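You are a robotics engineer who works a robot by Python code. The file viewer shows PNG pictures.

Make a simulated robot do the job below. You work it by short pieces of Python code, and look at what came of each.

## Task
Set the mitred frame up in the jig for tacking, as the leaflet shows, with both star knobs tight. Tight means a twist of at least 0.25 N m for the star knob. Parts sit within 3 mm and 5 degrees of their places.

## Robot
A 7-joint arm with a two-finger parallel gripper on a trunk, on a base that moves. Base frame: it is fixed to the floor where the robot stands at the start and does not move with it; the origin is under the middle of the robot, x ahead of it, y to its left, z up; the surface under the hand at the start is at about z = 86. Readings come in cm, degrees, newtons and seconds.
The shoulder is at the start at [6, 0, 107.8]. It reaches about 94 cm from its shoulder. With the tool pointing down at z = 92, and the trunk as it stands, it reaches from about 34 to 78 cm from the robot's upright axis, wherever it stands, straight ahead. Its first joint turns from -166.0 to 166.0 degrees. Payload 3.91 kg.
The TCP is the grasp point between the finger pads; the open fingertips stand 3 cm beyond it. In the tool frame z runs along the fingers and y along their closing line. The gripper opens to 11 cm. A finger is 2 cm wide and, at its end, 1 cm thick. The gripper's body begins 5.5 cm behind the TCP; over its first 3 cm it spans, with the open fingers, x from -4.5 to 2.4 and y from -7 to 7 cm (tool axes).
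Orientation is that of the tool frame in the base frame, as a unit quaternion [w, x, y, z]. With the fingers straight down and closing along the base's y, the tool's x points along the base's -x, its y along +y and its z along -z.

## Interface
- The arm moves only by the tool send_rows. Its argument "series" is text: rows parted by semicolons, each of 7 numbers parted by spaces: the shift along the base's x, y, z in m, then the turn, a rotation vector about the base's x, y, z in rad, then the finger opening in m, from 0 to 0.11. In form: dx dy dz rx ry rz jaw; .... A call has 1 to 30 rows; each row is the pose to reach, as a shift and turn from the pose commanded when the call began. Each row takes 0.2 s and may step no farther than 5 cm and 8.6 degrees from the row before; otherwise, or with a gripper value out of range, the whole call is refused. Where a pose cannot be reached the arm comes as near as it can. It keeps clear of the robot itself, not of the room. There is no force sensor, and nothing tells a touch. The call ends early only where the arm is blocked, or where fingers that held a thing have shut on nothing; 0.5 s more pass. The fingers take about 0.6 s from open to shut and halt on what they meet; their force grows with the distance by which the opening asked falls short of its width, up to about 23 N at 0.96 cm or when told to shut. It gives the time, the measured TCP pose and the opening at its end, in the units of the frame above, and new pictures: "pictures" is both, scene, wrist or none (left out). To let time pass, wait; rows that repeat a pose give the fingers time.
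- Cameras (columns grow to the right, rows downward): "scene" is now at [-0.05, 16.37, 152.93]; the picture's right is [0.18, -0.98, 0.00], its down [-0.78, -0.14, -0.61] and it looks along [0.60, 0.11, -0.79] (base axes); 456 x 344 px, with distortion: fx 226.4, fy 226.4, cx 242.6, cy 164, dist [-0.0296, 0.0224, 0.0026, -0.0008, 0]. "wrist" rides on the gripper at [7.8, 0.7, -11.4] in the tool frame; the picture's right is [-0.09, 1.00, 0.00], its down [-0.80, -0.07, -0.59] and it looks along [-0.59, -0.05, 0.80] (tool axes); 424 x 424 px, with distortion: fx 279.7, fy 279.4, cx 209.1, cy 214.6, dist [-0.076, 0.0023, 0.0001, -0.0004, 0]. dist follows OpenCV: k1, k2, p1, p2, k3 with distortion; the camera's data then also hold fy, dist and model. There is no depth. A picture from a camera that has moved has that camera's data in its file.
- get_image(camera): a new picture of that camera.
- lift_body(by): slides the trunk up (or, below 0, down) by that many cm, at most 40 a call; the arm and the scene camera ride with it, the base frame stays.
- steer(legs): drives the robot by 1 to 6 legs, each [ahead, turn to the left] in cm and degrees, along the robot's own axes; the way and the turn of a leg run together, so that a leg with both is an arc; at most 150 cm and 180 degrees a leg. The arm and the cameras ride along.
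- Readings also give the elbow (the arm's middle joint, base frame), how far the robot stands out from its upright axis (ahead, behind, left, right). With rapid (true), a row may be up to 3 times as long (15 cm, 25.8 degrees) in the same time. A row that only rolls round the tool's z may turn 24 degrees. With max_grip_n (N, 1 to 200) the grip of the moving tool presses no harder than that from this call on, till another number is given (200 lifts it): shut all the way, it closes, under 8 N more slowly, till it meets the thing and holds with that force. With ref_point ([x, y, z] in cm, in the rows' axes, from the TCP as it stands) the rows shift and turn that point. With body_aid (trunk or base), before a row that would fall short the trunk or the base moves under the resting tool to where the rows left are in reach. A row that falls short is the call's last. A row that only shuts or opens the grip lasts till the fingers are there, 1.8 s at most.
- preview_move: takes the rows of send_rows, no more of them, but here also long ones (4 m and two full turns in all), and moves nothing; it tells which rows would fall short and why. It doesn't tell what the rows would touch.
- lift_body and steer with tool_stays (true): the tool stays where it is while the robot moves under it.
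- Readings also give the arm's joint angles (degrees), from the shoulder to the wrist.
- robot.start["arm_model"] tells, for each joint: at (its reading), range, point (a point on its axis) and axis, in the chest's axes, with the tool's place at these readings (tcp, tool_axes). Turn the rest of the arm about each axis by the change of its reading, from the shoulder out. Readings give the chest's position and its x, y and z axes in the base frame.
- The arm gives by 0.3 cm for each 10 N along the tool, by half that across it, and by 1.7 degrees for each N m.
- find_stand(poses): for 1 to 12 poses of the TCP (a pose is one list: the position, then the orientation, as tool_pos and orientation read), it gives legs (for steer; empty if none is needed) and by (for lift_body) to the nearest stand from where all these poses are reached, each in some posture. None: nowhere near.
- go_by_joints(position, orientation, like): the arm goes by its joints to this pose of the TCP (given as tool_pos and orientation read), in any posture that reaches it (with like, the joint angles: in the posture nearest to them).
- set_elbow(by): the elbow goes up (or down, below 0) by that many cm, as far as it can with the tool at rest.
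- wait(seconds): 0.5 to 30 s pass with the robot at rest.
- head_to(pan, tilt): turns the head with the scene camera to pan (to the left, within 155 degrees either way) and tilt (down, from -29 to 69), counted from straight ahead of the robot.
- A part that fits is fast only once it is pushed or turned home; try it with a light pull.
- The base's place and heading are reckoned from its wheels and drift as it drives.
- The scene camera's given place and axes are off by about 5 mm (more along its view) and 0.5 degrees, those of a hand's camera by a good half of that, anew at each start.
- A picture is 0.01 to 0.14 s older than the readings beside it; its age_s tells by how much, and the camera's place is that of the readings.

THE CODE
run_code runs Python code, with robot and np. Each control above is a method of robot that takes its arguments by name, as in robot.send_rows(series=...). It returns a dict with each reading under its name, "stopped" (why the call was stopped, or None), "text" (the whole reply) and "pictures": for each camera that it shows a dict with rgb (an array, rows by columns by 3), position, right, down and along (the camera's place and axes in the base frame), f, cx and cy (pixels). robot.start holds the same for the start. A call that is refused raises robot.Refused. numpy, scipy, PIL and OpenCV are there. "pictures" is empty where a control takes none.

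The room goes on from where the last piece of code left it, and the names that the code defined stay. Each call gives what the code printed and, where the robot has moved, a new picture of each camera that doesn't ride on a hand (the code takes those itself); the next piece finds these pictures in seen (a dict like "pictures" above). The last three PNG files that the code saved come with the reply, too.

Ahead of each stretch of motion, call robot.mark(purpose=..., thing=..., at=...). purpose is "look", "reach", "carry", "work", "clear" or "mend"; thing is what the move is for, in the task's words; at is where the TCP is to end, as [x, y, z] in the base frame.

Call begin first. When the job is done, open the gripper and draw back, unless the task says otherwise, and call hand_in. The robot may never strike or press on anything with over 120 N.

Request:
begin()

```text
The code runs in /workdir/runs/start0.
time: 0.0
tool_pos: [47.83, -4.67, 115.11]
orientation: [0.0, 0.0, 1.0, 0.0]
width: 11.0
joint angles: [11.2, 6.7, 5.2, 105.0, -0.7, 68.3, -5.7]
elbow: [14.18, -1.04, 145.35]
trunk travel left (down, up): [-52.3, 8.7]
robot x, y, heading: [-0.17, 0.31, -0.0]
stands out: [52.4, 25.0, 25.8, 25.8]
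chest position: [0.1, 0.05, 107.81]
chest axes: [[1.0, 0.0, 0.0], [0.0, 1.0, -0.0001], [0.0, 0.0001, 1.0]]
head pan, tilt: [10.2, 52.1]
at 0 s; pictures: scene
```

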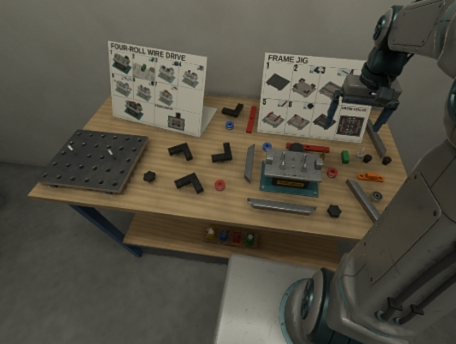

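```python
from PIL import Image
import json
s=robot.start
for k,v in s.items():
    if k not in('pictures',): print(k, v)
print(s['pictures'].keys())
a=robot.get_image(camera='scene'); b=robot.get_image(camera='wrist')
for r in (a,b):
    for k,p in r['pictures'].items():
        print(k,{kk:vv for kk,vv in p.items() if kk!='rgb'})
def save(p,name,sc=3,box=None):
    im=Image.fromarray(p['rgb'] if isinstance(p,dict) else p)
    if box: im=im.crop(box)
    im=im.resize((int(im.width*sc),int(im.height*sc)),Image.LANCZOS); im.save(name)
S0=a['pictures']['scene'];W0=b['pictures']['wrist']
save(S0,'s.png',3);save(W0,'w.png',2.5)
```

```text
stopped None
text time: 0.0
tool_pos: [47.83, -4.67, 115.11]
orientation: [0.0, 0.0, 1.0, 0.0]
width: 11.0
joint angles: [11.2, 6.7, 5.2, 105.0, -0.7, 68.3, -5.7]
elbow: [14.18, -1.04, 145.35]
trunk travel left (down, up): [-52.3, 8.7]
robot x, y, heading: [-0.17, 0.31, -0.0]
stands out: [52.4, 25.0, 25.8, 25.8]
chest position: [0.1, 0.05, 107.81]
chest axes: [[1.0, 0.0, 0.0], [0.0, 1.0, -0.0001], [0.0, 0.0001, 1.0]]
head pan, tilt: [10.2, 52.1]
time 0.0
tool_pos [47.83, -4.67, 115.11]
orientation [0.0, 0.0, 1.0, 0.0]
width 11.0
joint angles [11.2, 6.7, 5.2, 105.0, -0.7, 68.3, -5.7]
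elbow [14.18, -1.04, 145.35]
trunk travel left (down, up) [-52.3, 8.7]
robot x, y, heading [-0.17, 0.31, -0.0]
stands out [52.4, 25.0, 25.8, 25.8]
chest position [0.1, 0.05, 107.81]
chest axes [[1.0, 0.0, 0.0], [0.0, 1.0, -0.0001], [0.0, 0.0001, 1.0]]
head pan, tilt [10.2, 52.1]
arm_model {'at': [11.18, 6.73, 5.24, 104.95, -0.67, 68.34, -5.71], 'range': [[-164.0, 164.0], [-84.0, 118.0], [-147.0, 147.0], [2.0, 147.0], [-164.0, 164.0], [-115.0, 115.0], [-172.0, 172.0]], 'point': [[6.0, -0.01, -15.99], [6.0, -0.01, 0.01], [7.31, -0.27, 11.33], [14.1, -1.26, 37.3], [25.84, -2.48, 36.69], [47.85, -4.69, 27.9], [47.85, -4.69, 20.9]], 'axis': [[0.0, 0.0001, -1.0], [0.1939, 0.981, 0.0001], [0.1149, -0.0228, 0.9931], [0.104, 0.9945, 0.0108], [0.9248, -0.0927, -0.3689], [0.0998, 0.995, -0.0001], [0.0002, -0.0001, -1.0]], 'slides': [False, False, False, False, False, False, False], 'tcp': [47.85, -4.69, 7.4], 'tool_axes': [[-1.0, 0.0002, -0.0002], [0.0002, 1.0, -0.0001], [0.0002, -0.0001, -1.0]]}
dict_keys(['scene', 'wrist'])
scene {'position': array([-5.0000e-02,  1.6370e+01,  1.5293e+02]), 'right': array([ 1.768e-01, -9.843e-01,  1.000e-04]), 'down': array([-0.777 , -0.1396, -0.6139]), 'along': array([ 0.6042,  0.1085, -0.7894]), 'f': 226.4, 'cx': 242.6, 'cy': 164.0, 'fy': 226.4, 'dist': array([-0.0296,  0.0224,  0.0026, -0.0008,  0.    ]), 'model': 'radial', 'age_s': 0.048}
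wrist {'position': array([ 40.  ,  -3.96, 126.55]), 'right': array([8.93e-02, 9.96e-01, 7.00e-04]), 'down': array([ 0.7993, -0.0721,  0.5966]), 'along': array([ 0.5943, -0.0527, -0.8025]), 'f': 279.7, 'cx': 209.1, 'cy': 214.6, 'fy': 279.4, 'dist': array([-0.076 ,  0.0023,  0.0001, -0.0004,  0.    ]), 'model': 'radial', 'age_s': 0.03}
at 0 s; pictures: s.png, w.png
```

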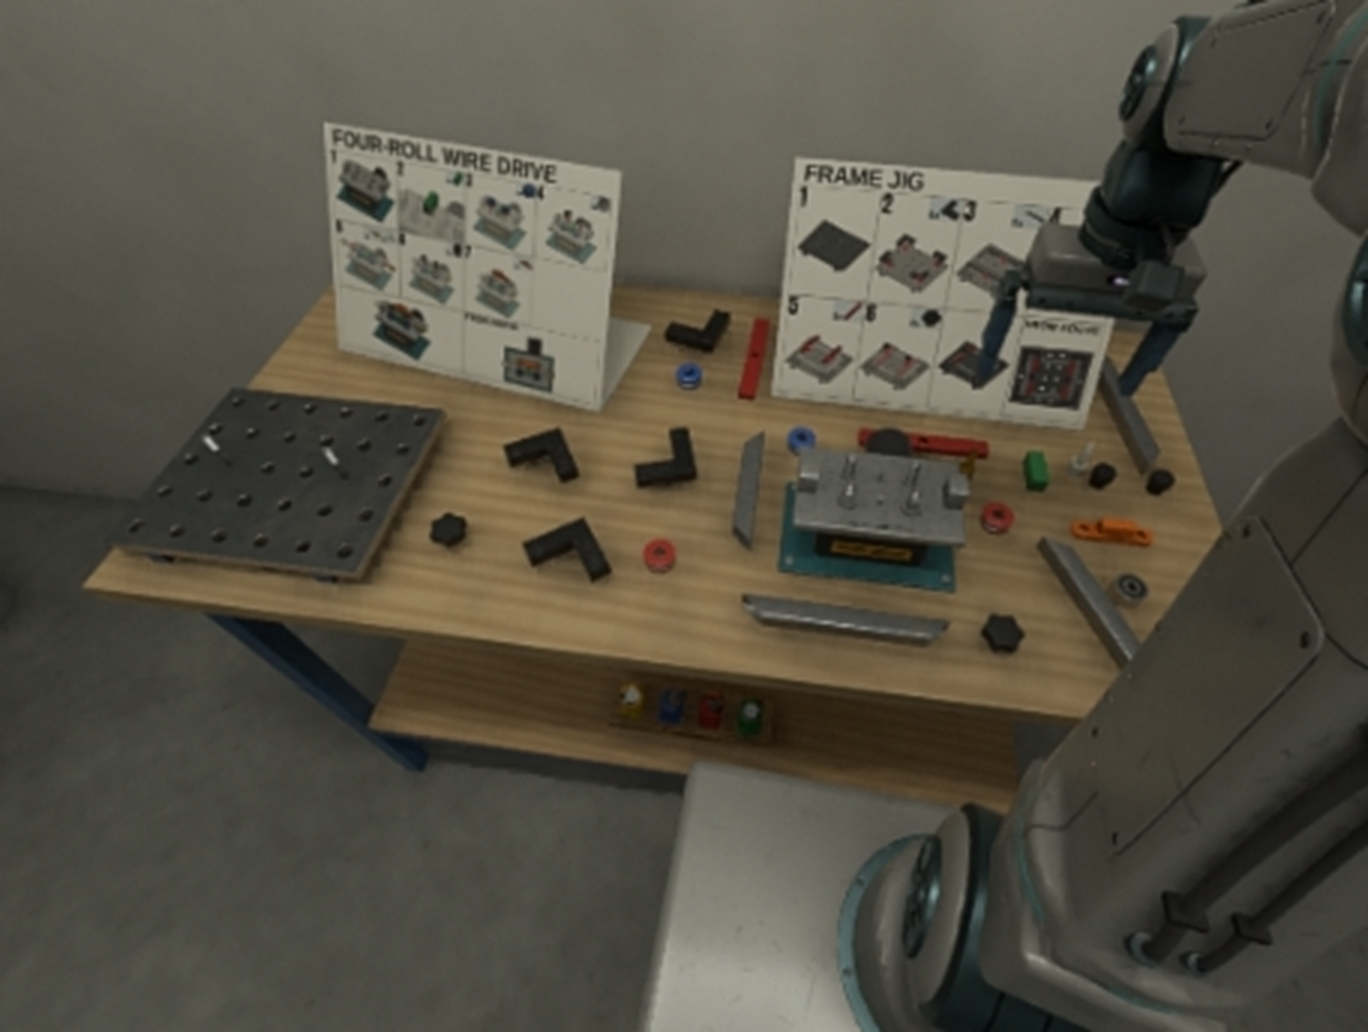

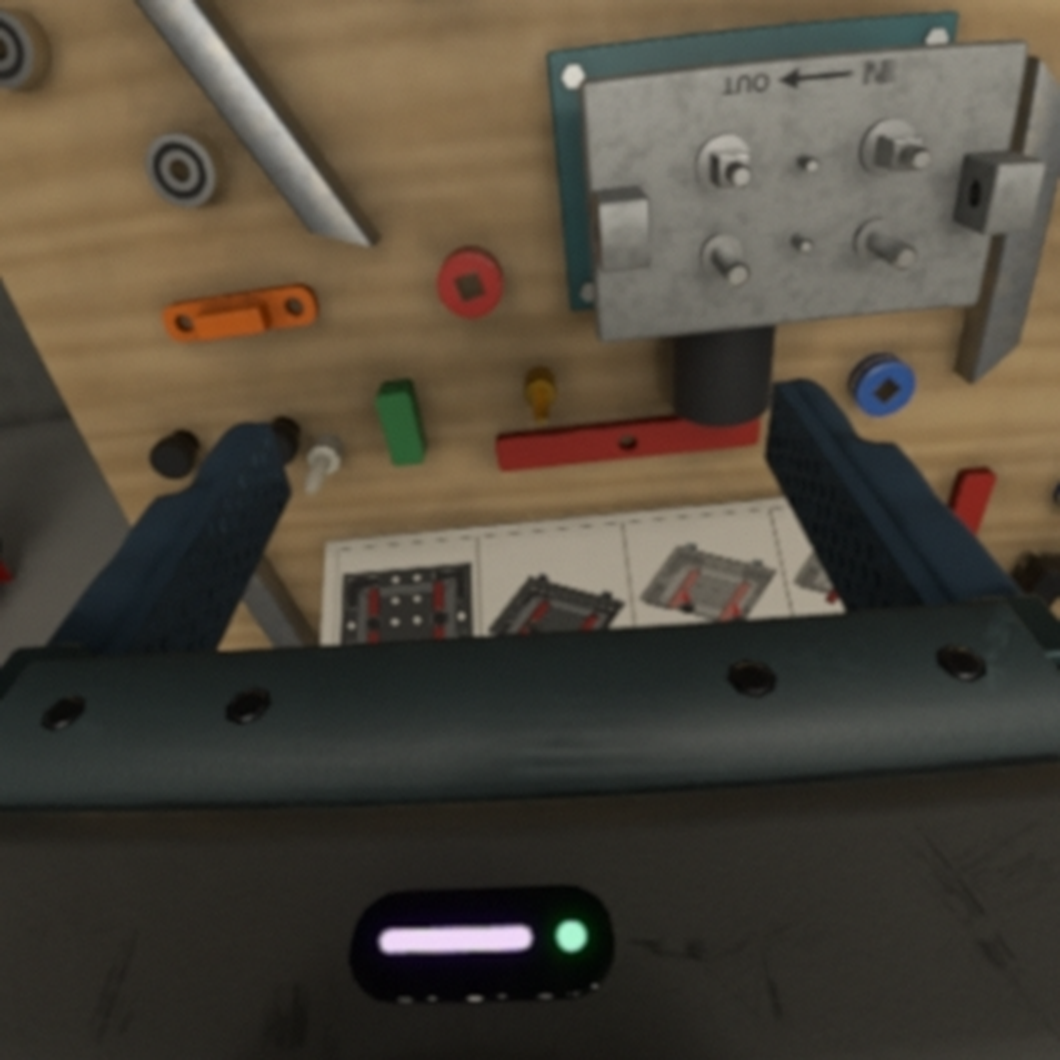

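```python
import cv2
from scipy.spatial.transform import Rotation as Rot, Slerp
def Kof(p): return np.array([[p['f'],0,p['cx']],[0,p.get('fy',p['f']),p['cy']],[0,0,1.]])
def Rof(p): return np.array([p['right'],p['down'],p['along']],float)
def ray(p,uv):
    n=cv2.undistortPoints(np.array(uv,float).reshape(-1,1,2),Kof(p),np.array(p['dist'],float)).reshape(-1,2)
    d=np.c_[n,np.ones(len(n))]@Rof(p); return d/np.linalg.norm(d,axis=1)[:,None]
def onz(p,uv,z):
    d=ray(p,uv);o=np.array(p['position'],float);t=(z-o[2])/d[:,2];return o+d*t[:,None]
def proj(p,P):
    P=np.array(P,float).reshape(-1,3);c=(P-p['position'])@Rof(p).T
    x=c[:,0]/c[:,2];y=c[:,1]/c[:,2];k1,k2,p1,p2,k3=p['dist'];r2=x*x+y*y
    f=1+k1*r2+k2*r2**2+k3*r2**3
    xd=x*f+2*p1*x*y+p2*(r2+2*x*x);yd=y*f+p1*(r2+2*y*y)+2*p2*x*y
    uv=np.c_[p['f']*xd+p['cx'],p.get('fy',p['f'])*yd+p['cy']]
    uv[(c[:,2]<=0)|(r2>3)]=-1e4
    return uv
def avg(cam,n=8):
    ps=[robot.get_image(camera=cam)['pictures'][cam] for i in range(n)]
    p=dict(ps[-1]);p['rgb']=np.mean([q['rgb'].astype(float) for q in ps],0).round().astype(np.uint8);return p
def ortho(p,z,x0,x1,y0,y1,res=10,name=None,grid=5,gain=1.0):
    # top view, up = +x, left = +y ; res px/cm
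    H=int((x1-x0)*res);W=int((y1-y0)*res)
    X=x1-(np.arange(H)+.5)/res;Y=y1-(np.arange(W)+.5)/res
    XX,YY=np.meshgrid(X,Y,indexing='ij')
    uv=proj(p,np.c_[XX.ravel(),YY.ravel(),np.full(XX.size,z)]).astype(np.float32)
    im=cv2.remap(p['rgb'],uv[:,0].reshape(H,W),uv[:,1].reshape(H,W),cv2.INTER_CUBIC)
    if gain!=1: im=(255*np.clip(im/255.,0,1)**(1/gain)).astype(np.uint8)
    im=np.ascontiguousarray(im)
    if grid:
        ov=im.copy()
        for x in np.arange(np.ceil(x0/grid)*grid,x1,grid):
            r=int((x1-x)*res);cv2.line(ov,(0,r),(W,r),(0,255,255),1);cv2.putText(im,'%g'%x,(2,r-2),0,0.4,(255,255,0),1);cv2.putText(ov,'%g'%x,(2,r-2),0,0.4,(255,255,0),1)
        for y in np.arange(np.ceil(y0/grid)*grid,y1,grid):
            c=int((y1-y)*res);cv2.line(ov,(c,0),(c,H),(0,255,255),1);cv2.putText(im,'%g'%y,(c+2,12),0,0.4,(255,255,0),1);cv2.putText(ov,'%g'%y,(c+2,12),0,0.4,(255,255,0),1)
        im=cv2.addWeighted(im,.75,ov,.25,0)
    if name: Image.fromarray(im).save(name)
    return im
S0=avg('scene',16)
save(S0,'a.png',9,(250,45,380,150))
ortho(S0,87,25,100,-35,105,10,'o.png')
save(S0,'b.png',7,(25,115,215,205))
```

```text
at 0 s; pictures: a.png, o.png, b.png
```

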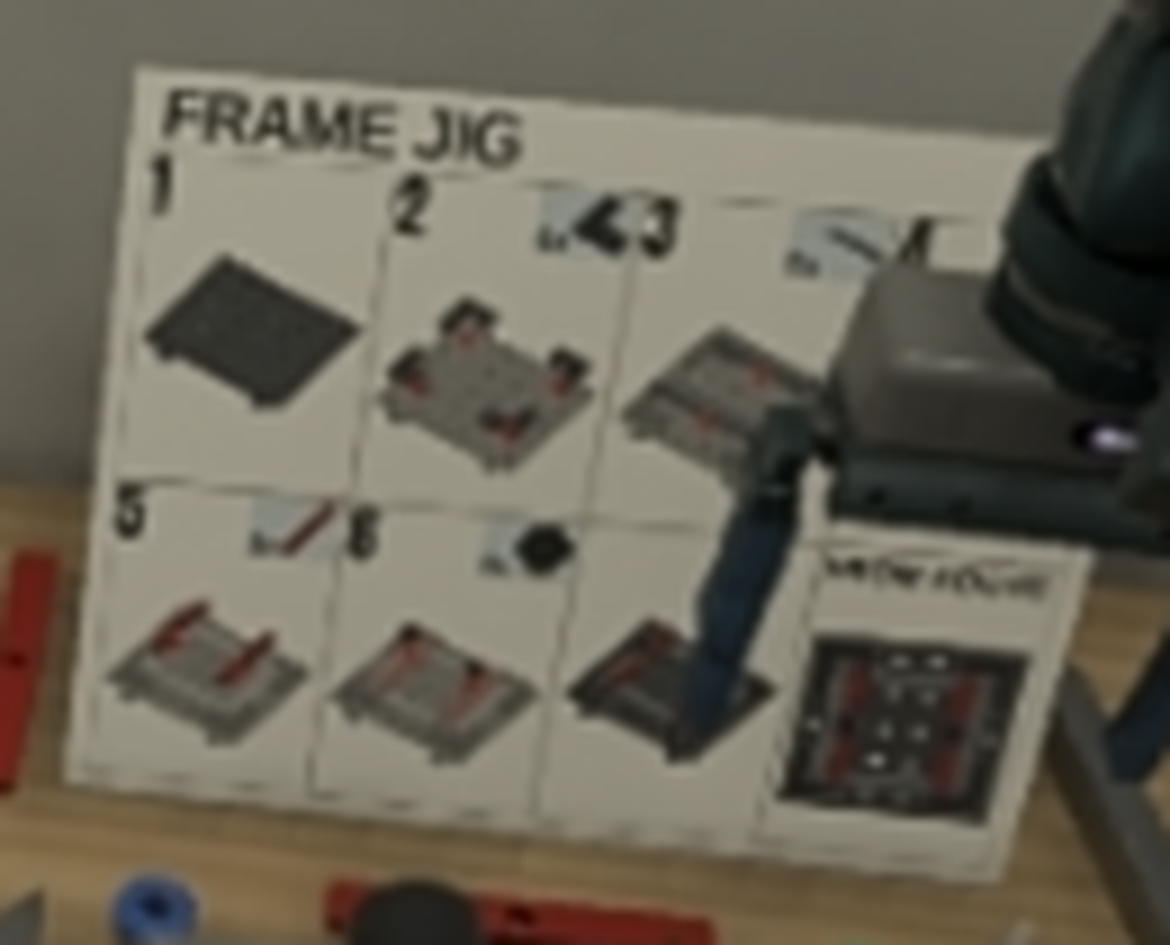

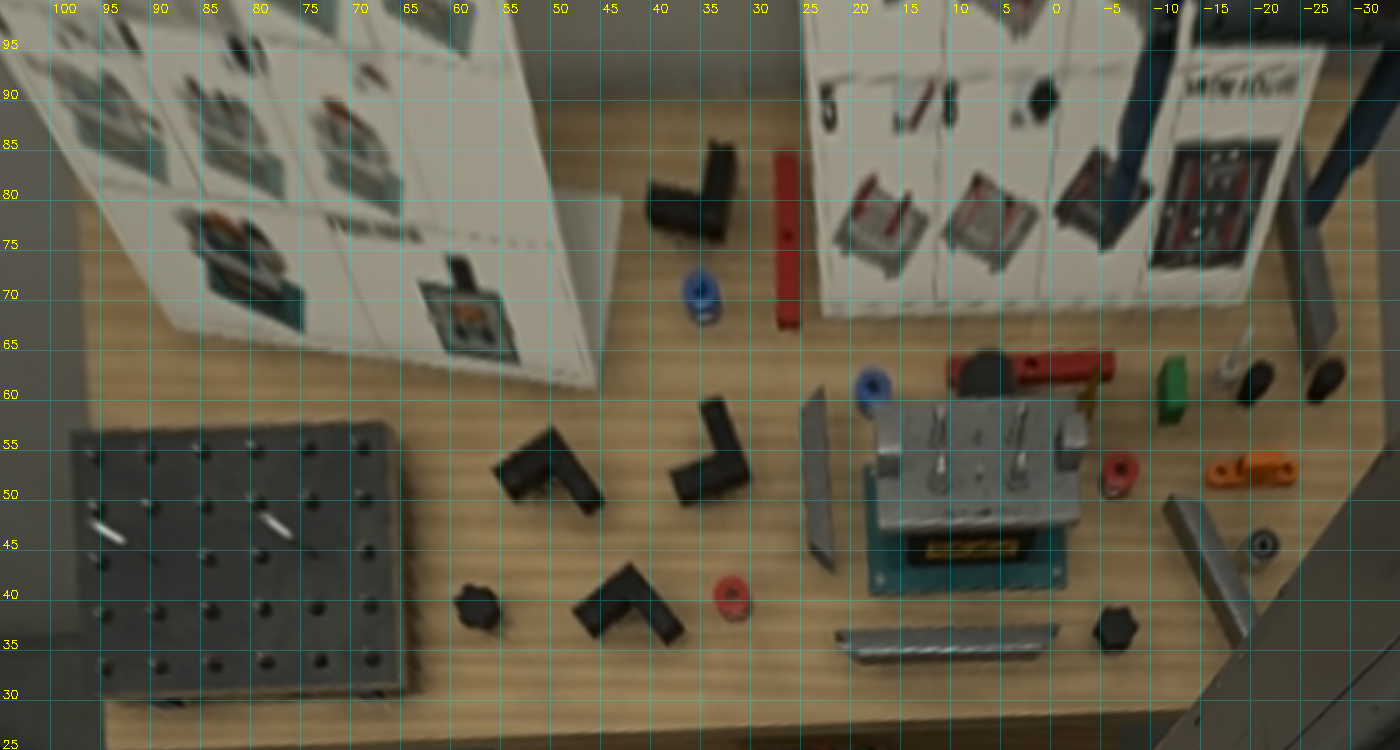

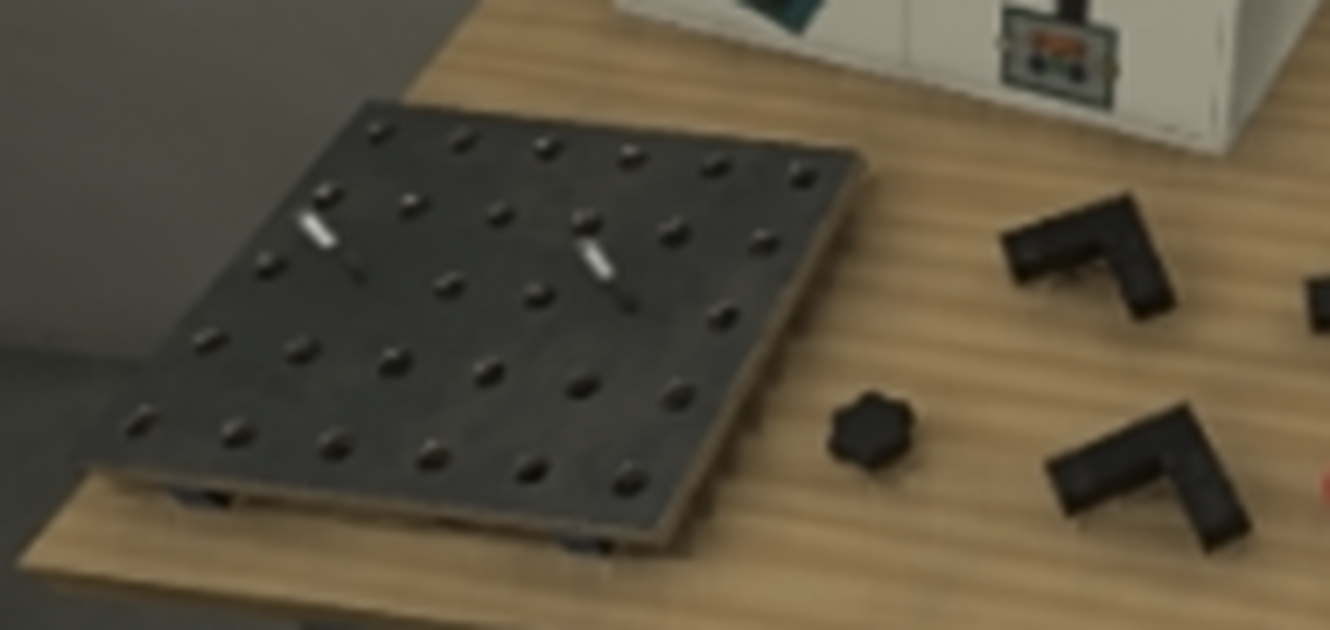

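```python
np.set_printoptions(precision=2,suppress=True,linewidth=150)
bl,br=onz(S0,[(257.3,131.7),(361,142.8)],86)
d=ray(S0,[(265,52.3)])[0];o=S0['position'];e=(br-bl)/np.linalg.norm(br-bl)
t=((bl-o)@e)/(d@e);tl=o+t*d
print(bl,br,tl,np.linalg.norm(br-bl),np.linalg.norm(tl-bl))
LEAF=(bl,br,tl)
for z in (92,88,80,60,30): print(z,onz(S0,[(231,254),(214,343),(322,268)],z))
print('bench',onz(S0,[(28,195.5),(365,238),(408,176),(215,93)],86))
print('shelf/leg', onz(S0,[(139,257)],0), onz(S0,[(123,241),(230,257)],20))
R0=np.array([[-1,0,0],[0,1,0],[0,0,-1.]])
def ori(yaw=0,pitch=0,roll=0):
    # pitch>0: fingers point away from the camera side (outward at yaw 0)
    return Rot.from_euler('z',yaw,degrees=True)*Rot.from_euler('y',-pitch,degrees=True)*Rot.from_euler('x',roll,degrees=True)*Rot.from_matrix(R0)
def q_of(r): x,y,z,w=r.as_quat();return [w,x,y,z]
def r_of(q): return Rot.from_quat([q[1],q[2],q[3],q[0]])
def pose(p,r): return [float(v) for v in list(p)+q_of(r)]
for ps in ([(52,90,93),(31,90,93),(52,65,93),(31,65,93)],[(52,90,93),(31,90,93),(52,65,93),(31,65,93),(77,35,90),(40,42,90)],[(85,35,90)],[(95,35,90)],[(73,-25,89.5)]):
    try: print(robot.find_stand(poses=[pose(p,ori()) for p in ps])['text'])
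    except Exception as ex: print(ex)
save(S0,'a.png',4,(100,190,456,344))
```

```text
[69.28 22.52 86.  ] [ 70.58 -20.01  86.  ] [ 83.3   22.95 113.01] 42.55016838210648 30.43457140891781
92 [[16.81 22.46 92.  ]
 [-1.7  22.21 92.  ]
 [17.47 -0.86 92.  ]]
88 [[17.91 22.86 88.  ]
 [-1.81 22.59 88.  ]
 [18.62 -1.99 88.  ]]
80 [[20.13 23.66 80.  ]
 [-2.02 23.36 80.  ]
 [20.92 -4.25 80.  ]]
60 [[25.66 25.66 60.  ]
 [-2.56 25.27 60.  ]
 [26.67 -9.91 60.  ]]
30 [[ 33.96  28.66  30.  ]
 [ -3.38  28.15  30.  ]
 [ 35.3  -18.39  30.  ]]
bench [[ 25.14  95.03  86.  ]
 [ 30.04 -15.63  86.  ]
 [ 56.53 -34.63  86.  ]
 [ 92.91  47.03  86.  ]]
shelf/leg [[29.72 90.24  0.  ]] [[32.61 94.03 20.  ]
 [35.02 29.88 20.  ]]
legs: [[0.0, -90.0], [-52.5, 0.0], [0.0, 90.0]]
by: 0.0
legs: None
by: None
legs: None
by: None
legs: None
by: None
legs: [[0.0, -69.4], [64.08, 0.0], [0.0, 69.4]]
by: -10.0
at 0 s; pictures: scene, a.png
```

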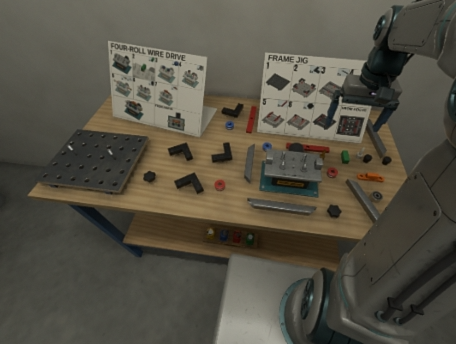

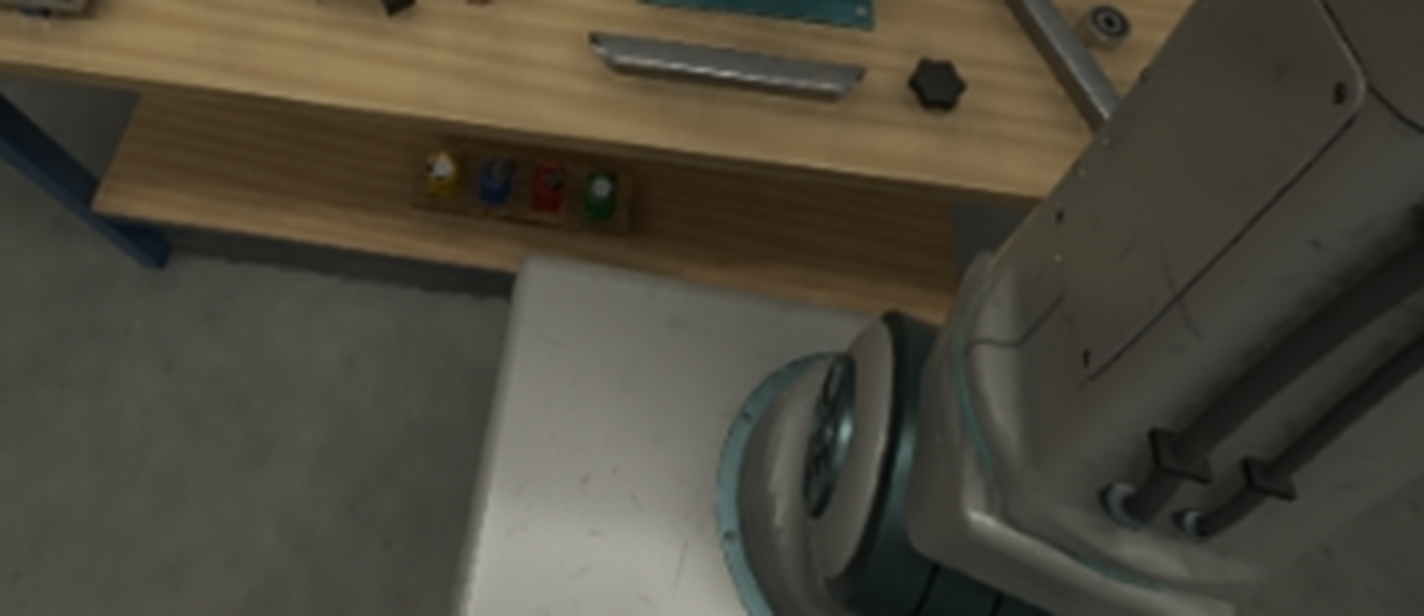

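```python
pts=np.array([(717,520),(722,470),(740,420),(780,375),(835,353),(730,580),(750,615)])/4+[100,190]-0.5
for z in range(60,95,3):
    P=onz(S0,pts,z);r=np.hypot(P[:,0]-6.1,P[:,1]-.05);print(z,r,r.std().round(2))
CMD=[np.array(robot.start['tool_pos'],float),r_of(robot.start['orientation']),11.0]
LAST=robot.start
def mkrows(wps,v=4.2,w=7.5,start=None,blend=3.0,ease=True):
    """wps: list of (pos,rot,jaw[,speed]); returns list of absolute rows, corners blended"""
    st=start or CMD
    P=[np.array(st[0],float)];R=[st[1]];J=[st[2]];V=[]
    for wp in wps:
        P.append(P[-1] if wp[0] is None else np.array(wp[0],float));R.append(R[-1] if wp[1] is None else wp[1]);J.append(J[-1] if wp[2] is None else wp[2]);V.append(wp[3] if len(wp)>3 else v)
    T=[0]
    for i in range(len(wps)):
        T.append(T[-1]+max(np.linalg.norm(P[i+1]-P[i])/V[i],np.degrees((R[i+1]*R[i].inv()).magnitude())/w,0.5))
    T=np.array(T);P=np.array(P);sl=Slerp(T,Rot.concatenate(R))
    h=blend/4.2 if ease else 0   # half window of the moving mean, in rows
    n=int(np.ceil(T[-1]+2*h-1e-6));ts=-h+(T[-1]+2*h)*np.arange(1,n+1)/n
    rows=[]
    for t in ts:
        tt=np.clip(t+np.linspace(-h,h,9),0,T[-1])
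        rows.append((np.array([np.interp(tt,T,P[:,k]).mean() for k in range(3)]),sl(tt).mean(),float(np.interp(tt,T,J).mean())))
    rows[-1]=(P[-1],R[-1],J[-1])
    return rows
def ser(rows,st=None):
    st=st or CMD
    return '; '.join(' '.join('%.5f'%x for x in list((p-st[0])/100)+list((r*st[1].inv()).as_rotvec())+[min(max(j,0),11)/100]) for p,r,j in rows)
def show(r):
    R=r_of(r['orientation']);e=np.degrees((R*CMD[1].inv()).as_rotvec())
    print('t',r['time'],'pos',r['tool_pos'],'err',np.array(r['tool_pos'])-CMD[0],'rerr',e,'w',r['width'],'q',r['joint angles'],'STOP' if r['stopped'] else '',r['stopped'] or '')
def send(rows,**kw):
    global LAST
    while rows:
        n=len(rows) if len(rows)<=30 else min(30,(len(rows)+1)//2)
        ch,rows=rows[:n],rows[n:]
        r=robot.send_rows(series=ser(ch),**kw);LAST=r
        CMD[:]=[ch[-1][0].copy(),ch[-1][1],ch[-1][2]]
        if r['stopped']:
            show(r);print(r['text']);CMD[0]=np.array(r['tool_pos'],float);CMD[1]=r_of(r['orientation']);raise RuntimeError('stopped')
    show(r);return r
def go(wps,v=4.2,w=7.5,blend=3.0,ease=True,**kw): return send(mkrows(wps,v,w,blend=blend,ease=ease),**kw)
def prev(wps):
    rows=[(np.array(w[0],float),w[1],CMD[2]) for w in wps]
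    r=robot.preview_move(series=ser(rows));print(r['text']);return r
CAMP=R0.T@(W0['position']-np.array(robot.start['tool_pos']));CAMR=Rof(W0)@R0
def wcam(p,r):
    q=dict(W0);M=r.as_matrix();q['position']=np.array(p)+M@CAMP;q['right'],q['down'],q['along']=CAMR@M.T;return q
tr=br+tl-bl
for p,pit in (((57,3,113),45),((58,3,112),48),((60,2,110),50),((60,2,112),48)):
    c=wcam(p,ori(2,pit));print(p,pit,c['position'],proj(c,[bl,br,tl,tr]).round().tolist())
prev([((60,2,110),ori(2,50))])
```

```text
60 [ 5.27  7.03  9.81 13.4  16.86  4.55  4.98] 4.4
63 [ 5.57  7.06  9.52 12.8  15.98  4.95  5.23] 3.95
66 [ 5.89  7.12  9.27 12.21 15.12  5.35  5.5 ] 3.5
69 [ 6.22  7.21  9.06 11.65 14.27  5.76  5.8 ] 3.05
72 [ 6.57  7.35  8.89 11.13 13.45  6.17  6.12] 2.61
75 [ 6.92  7.51  8.76 10.64 12.64  6.58  6.46] 2.18
78 [ 7.28  7.71  8.67 10.19 11.87  6.99  6.81] 1.75
81 [ 7.66  7.93  8.64  9.79 11.13  7.4   7.18] 1.34
84 [ 8.03  8.18  8.65  9.45 10.43  7.82  7.55] 0.95
87 [8.42 8.45 8.71 9.16 9.79 8.23 7.94] 0.58
90 [8.8  8.75 8.81 8.95 9.2  8.65 8.33] 0.25
93 [9.19 9.06 8.96 8.8  8.69 9.07 8.74] 0.18
(57, 3, 113) 45 [ 43.36   3.23 115.55] [[365.0, -15.0], [12.0, 24.0], [352.0, 228.0], [66.0, 248.0]]
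(58, 3, 112) 48 [ 44.24   3.23 113.84] [[375.0, -31.0], [-1.0, 12.0], [355.0, 225.0], [62.0, 245.0]]
(60, 2, 110) 50 [ 46.19   2.23 111.36] [[401.0, -41.0], [-13.0, 4.0], [370.0, 232.0], [62.0, 253.0]]
(60, 2, 112) 48 [ 46.24   2.23 113.84] [[393.0, -46.0], [-5.0, -3.0], [369.0, 224.0], [61.0, 245.0]]
every row is in reach
at 0 s; pictures: scene
```

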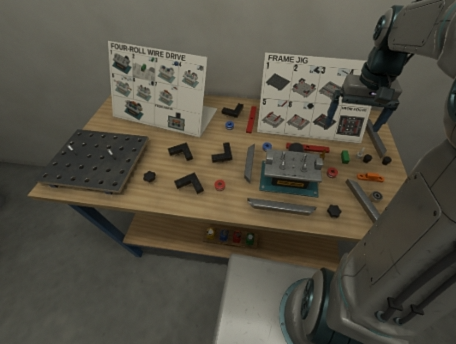

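```python
robot.mark(purpose='look',thing='leaflet',at=[59,0,111.5])
go([((59,0,111.5),ori(0,45),11)])
W1=avg('wrist',12)
def rect(p,o,ex,ey,W,H):
    U,V=np.meshgrid((np.arange(W)+.5)/W,(np.arange(H)+.5)/H)
    uv=proj(p,o+U.reshape(-1,1)*ex+V.reshape(-1,1)*ey).astype(np.float32)
    return cv2.remap(p['rgb'],uv[:,0].reshape(H,W),uv[:,1].reshape(H,W),cv2.INTER_LANCZOS4)
ex=br-bl;ey=bl-tl
L=rect(W1,tl-.03*ex-.03*ey,1.06*ex,1.06*ey,1500,1070);Image.fromarray(L).save('a.png')
save(W1['rgb'][::-1,::-1],'w.png',2.5)
```

```text
t 2.1 pos [59.01, 0.12, 111.56] err [0.01 0.12 0.06] rerr [-0.02  0.08 -0.26] w 11.0 q [1.9, 7.6, 2.5, 121.0, -7.4, 6.5, 7.7]
at 2 s; pictures: scene, a.png, w.png
```

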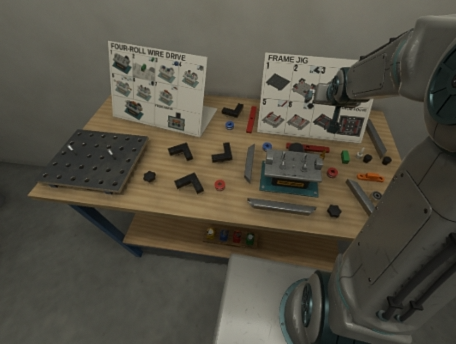

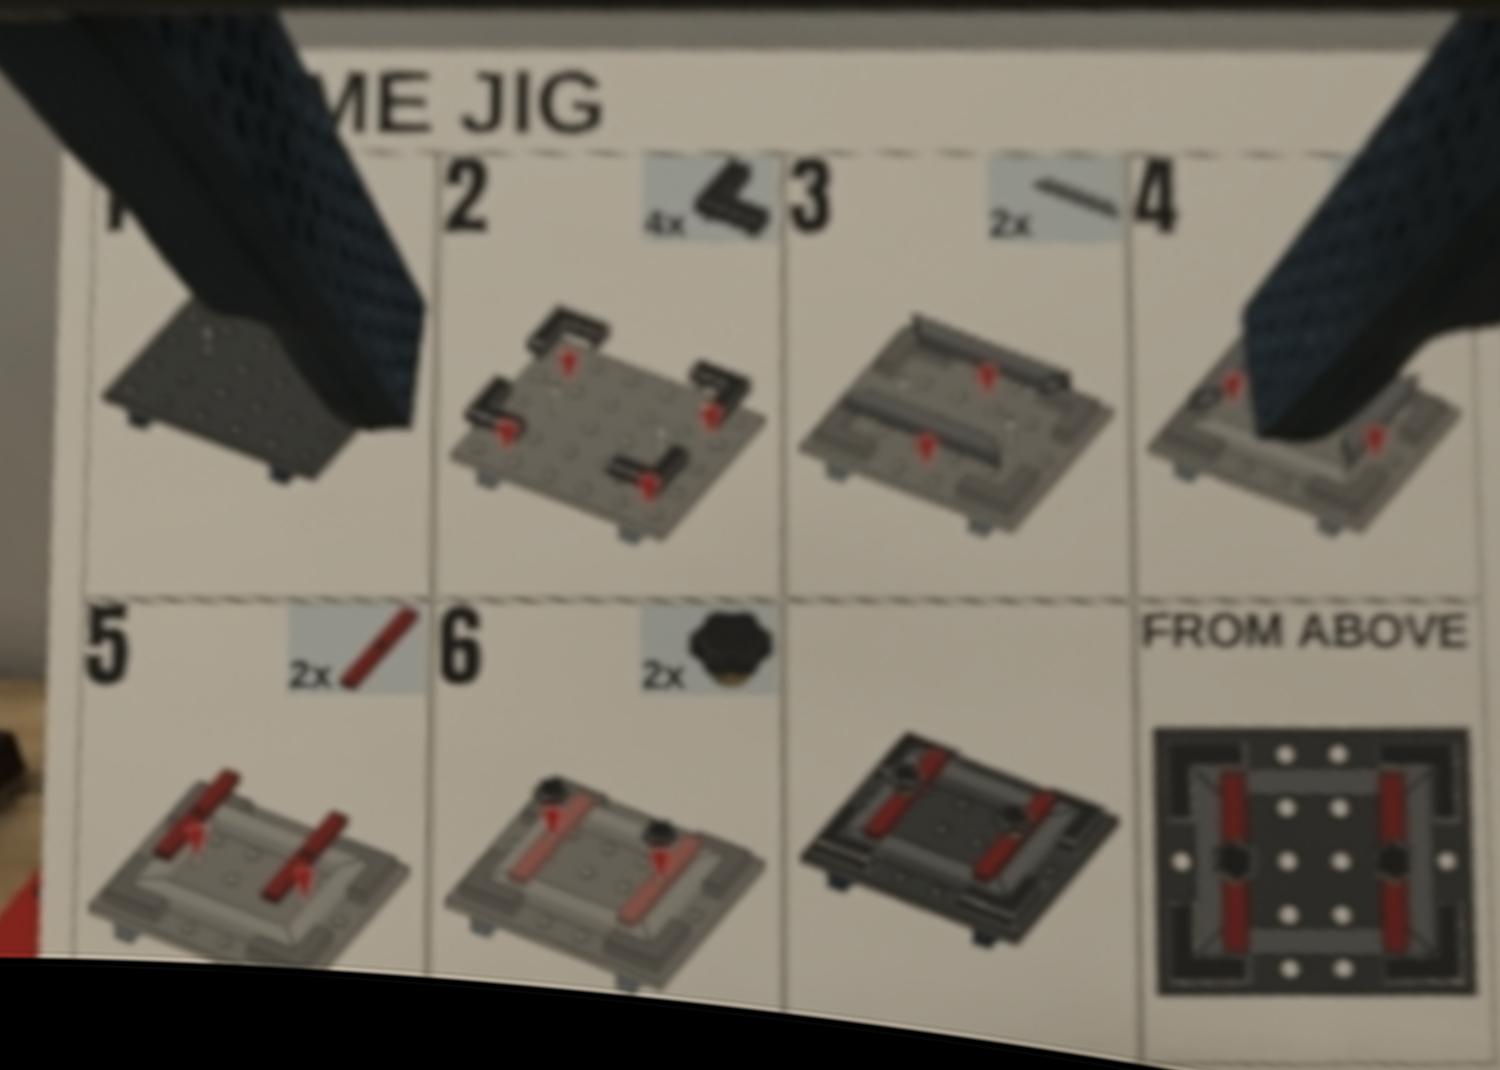

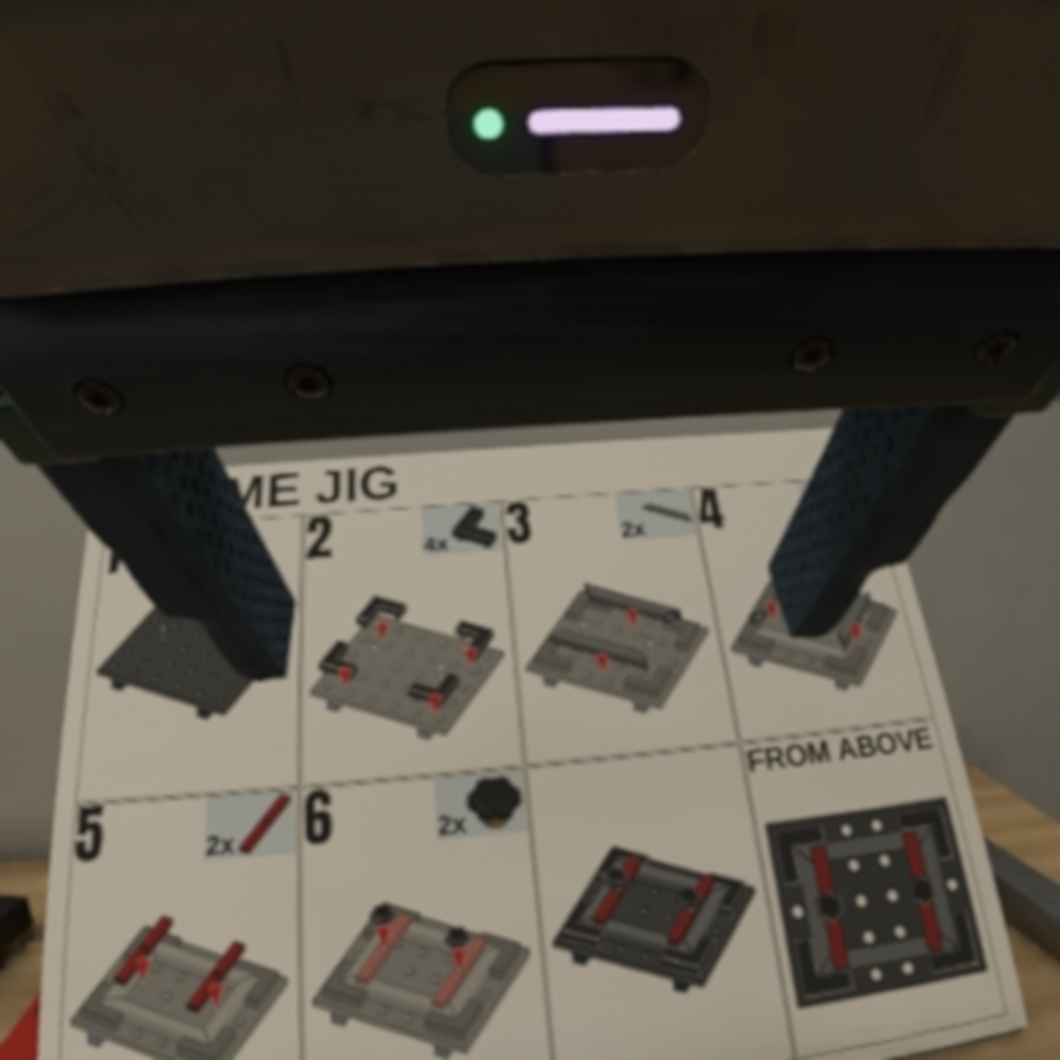

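```python
def gam(im,g=1.6): return (255*np.clip(im/255.,0,1)**(1/g)).astype(np.uint8)
# rectify the from-above panel by its four corners: 30 x 25 cm
src=np.array([(1153,728),(1470,728),(1477,995),(1158,995)],float)
P=[tl-.03*ex-.03*ey+1.06*ex*u/1500+1.06*ey*v/1070 for u,v in src]
uv=proj(W1,P).astype(np.float32)
H=cv2.getPerspectiveTransform(uv,np.float32([(40,40),(1240,40),(1240,1040),(40,1040)]))
im=cv2.warpPerspective(W1['rgb'],H,(1280,1080),flags=cv2.INTER_LANCZOS4)
im=np.clip(im.astype(float)*2.5,0,255).astype(np.uint8)
Image.fromarray(im).save('a.png')
L=rect(W1,tl+.27*ex+.12*ey,.5*ex,.42*ey,1600,960);Image.fromarray(gam(L)).save('b.png')
L=rect(W1,tl+.02*ex+.55*ey,.75*ex,.42*ey,1800,720);Image.fromarray(gam(L)).save('c.png')
```

```text
at 2 s; pictures: a.png, b.png, c.png
```

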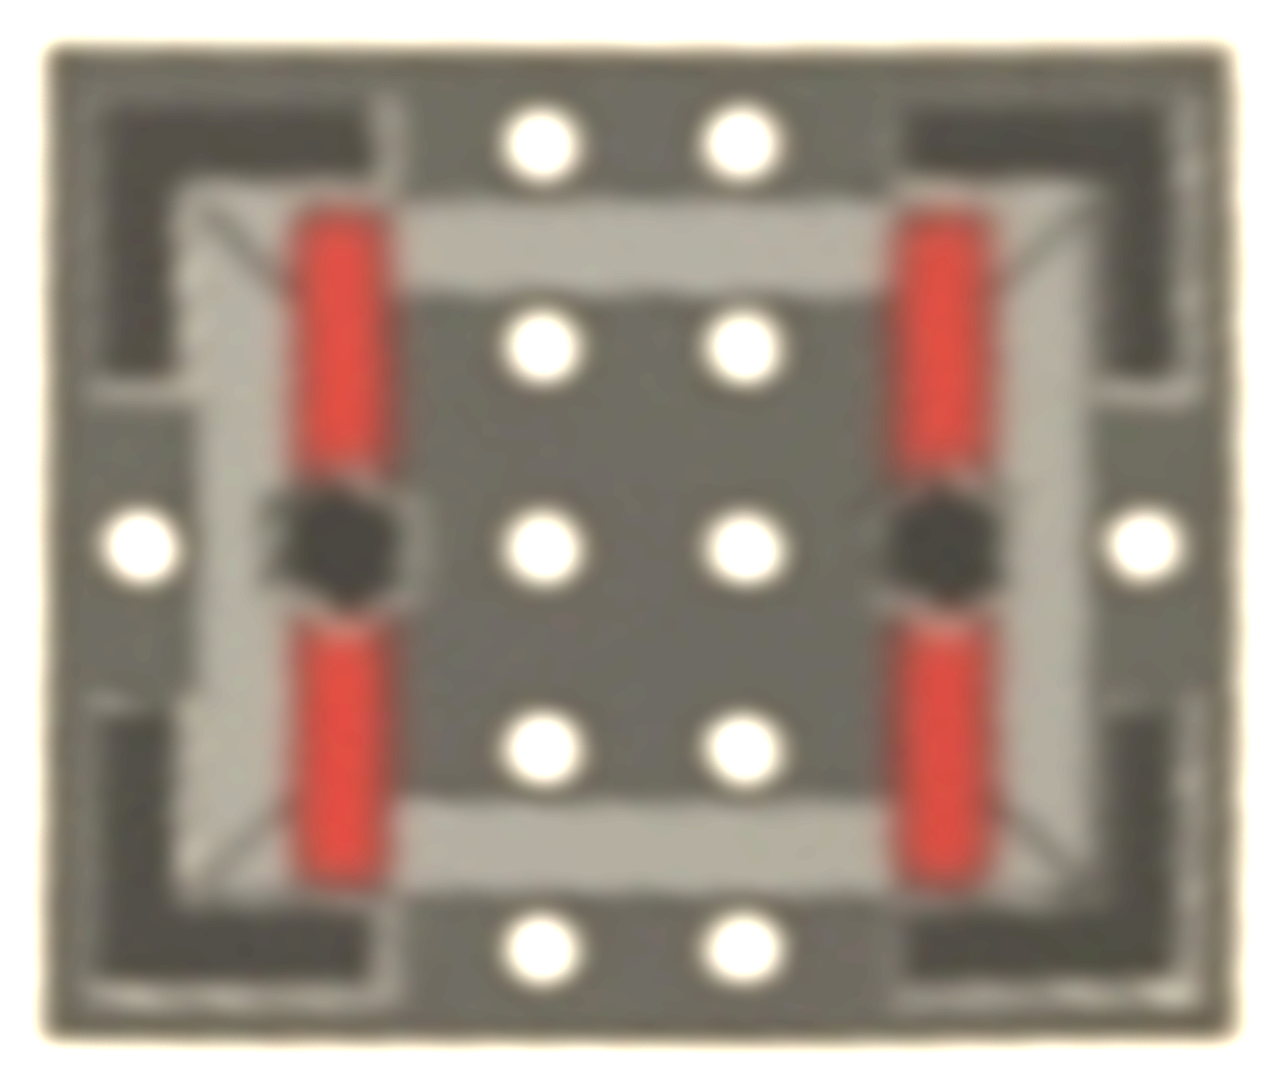

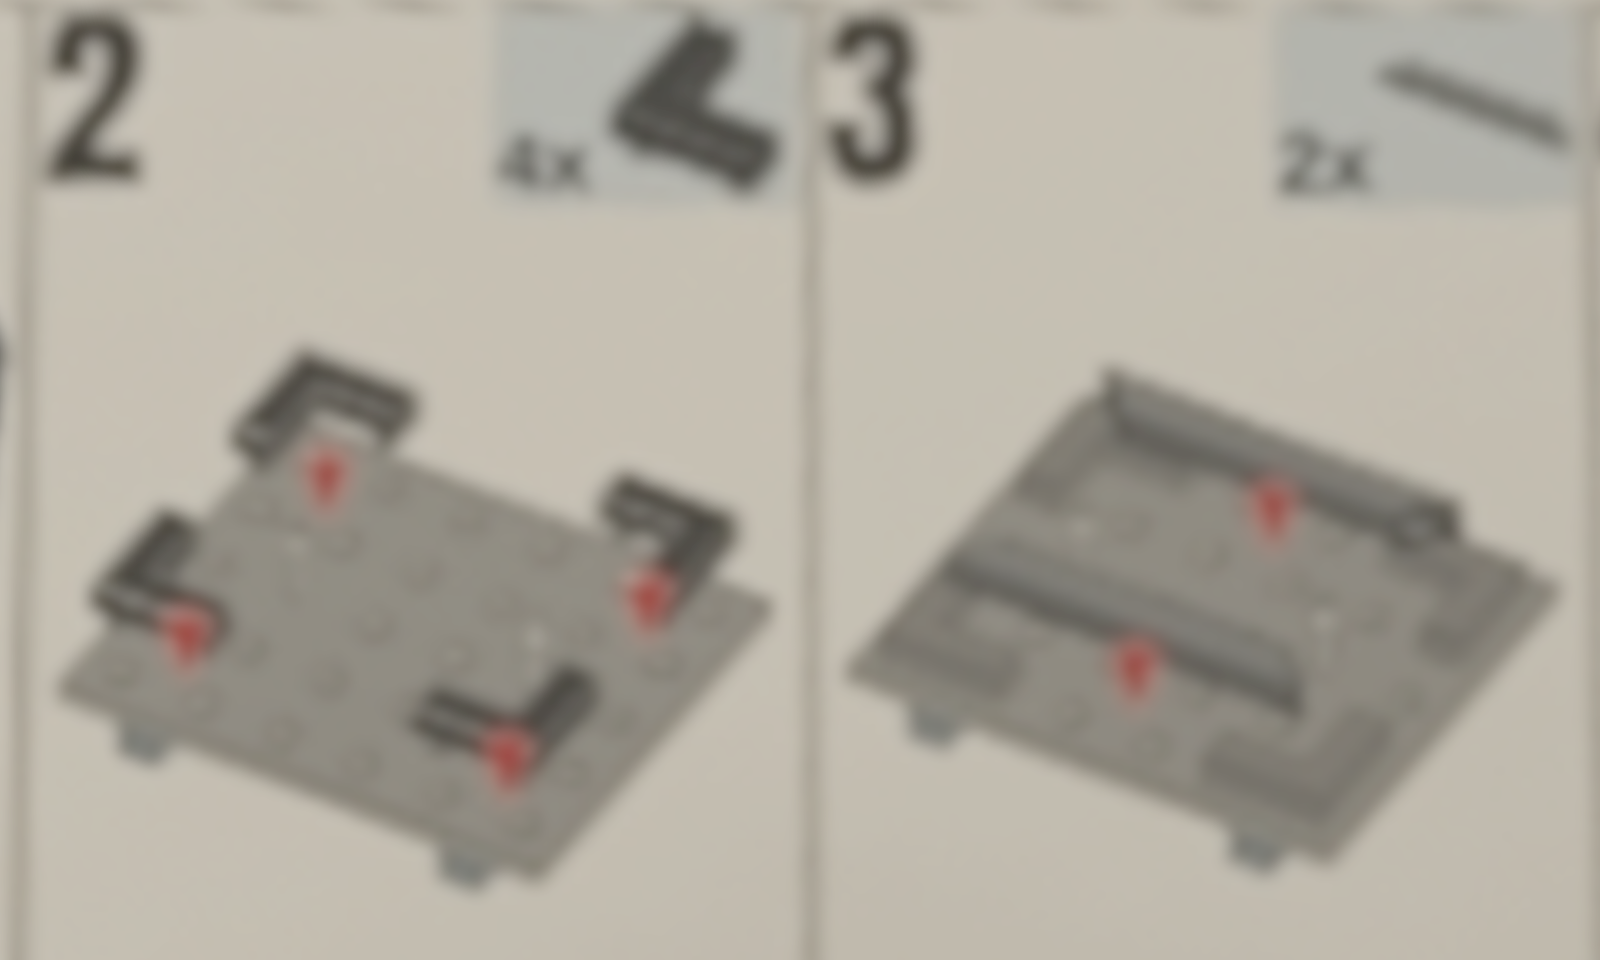

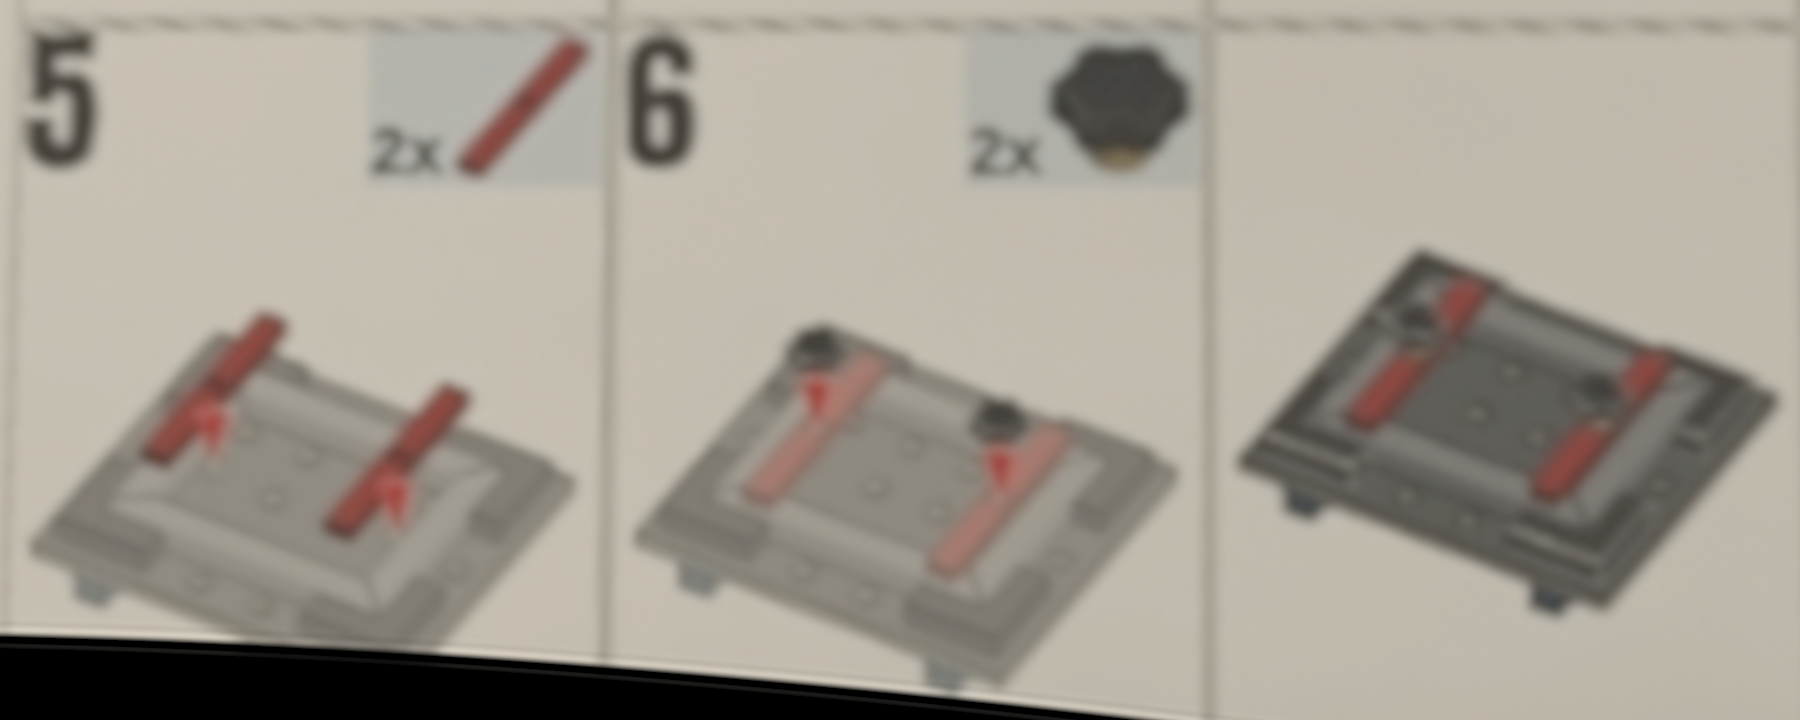

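```python
S1=avg('scene',16)
a=ortho(S1,88.5,55,90,-36,-10,24,None,5,1.3);b=ortho(S1,86,55,90,-36,-10,24,None,5,1.3)
Image.fromarray(np.hstack([a,b])).save('a.png')
a=ortho(W1,88.5,55,90,-36,-10,24,None,5,1.3);b=ortho(W0,88.5,55,90,-36,-10,24,None,5,1.3)
Image.fromarray(np.hstack([a,b])).save('b.png')
save(gam(S1['rgb'],1.3),'c.png',12,(350,105,410,175))
```

```text
at 2 s; pictures: a.png, b.png, c.png
```

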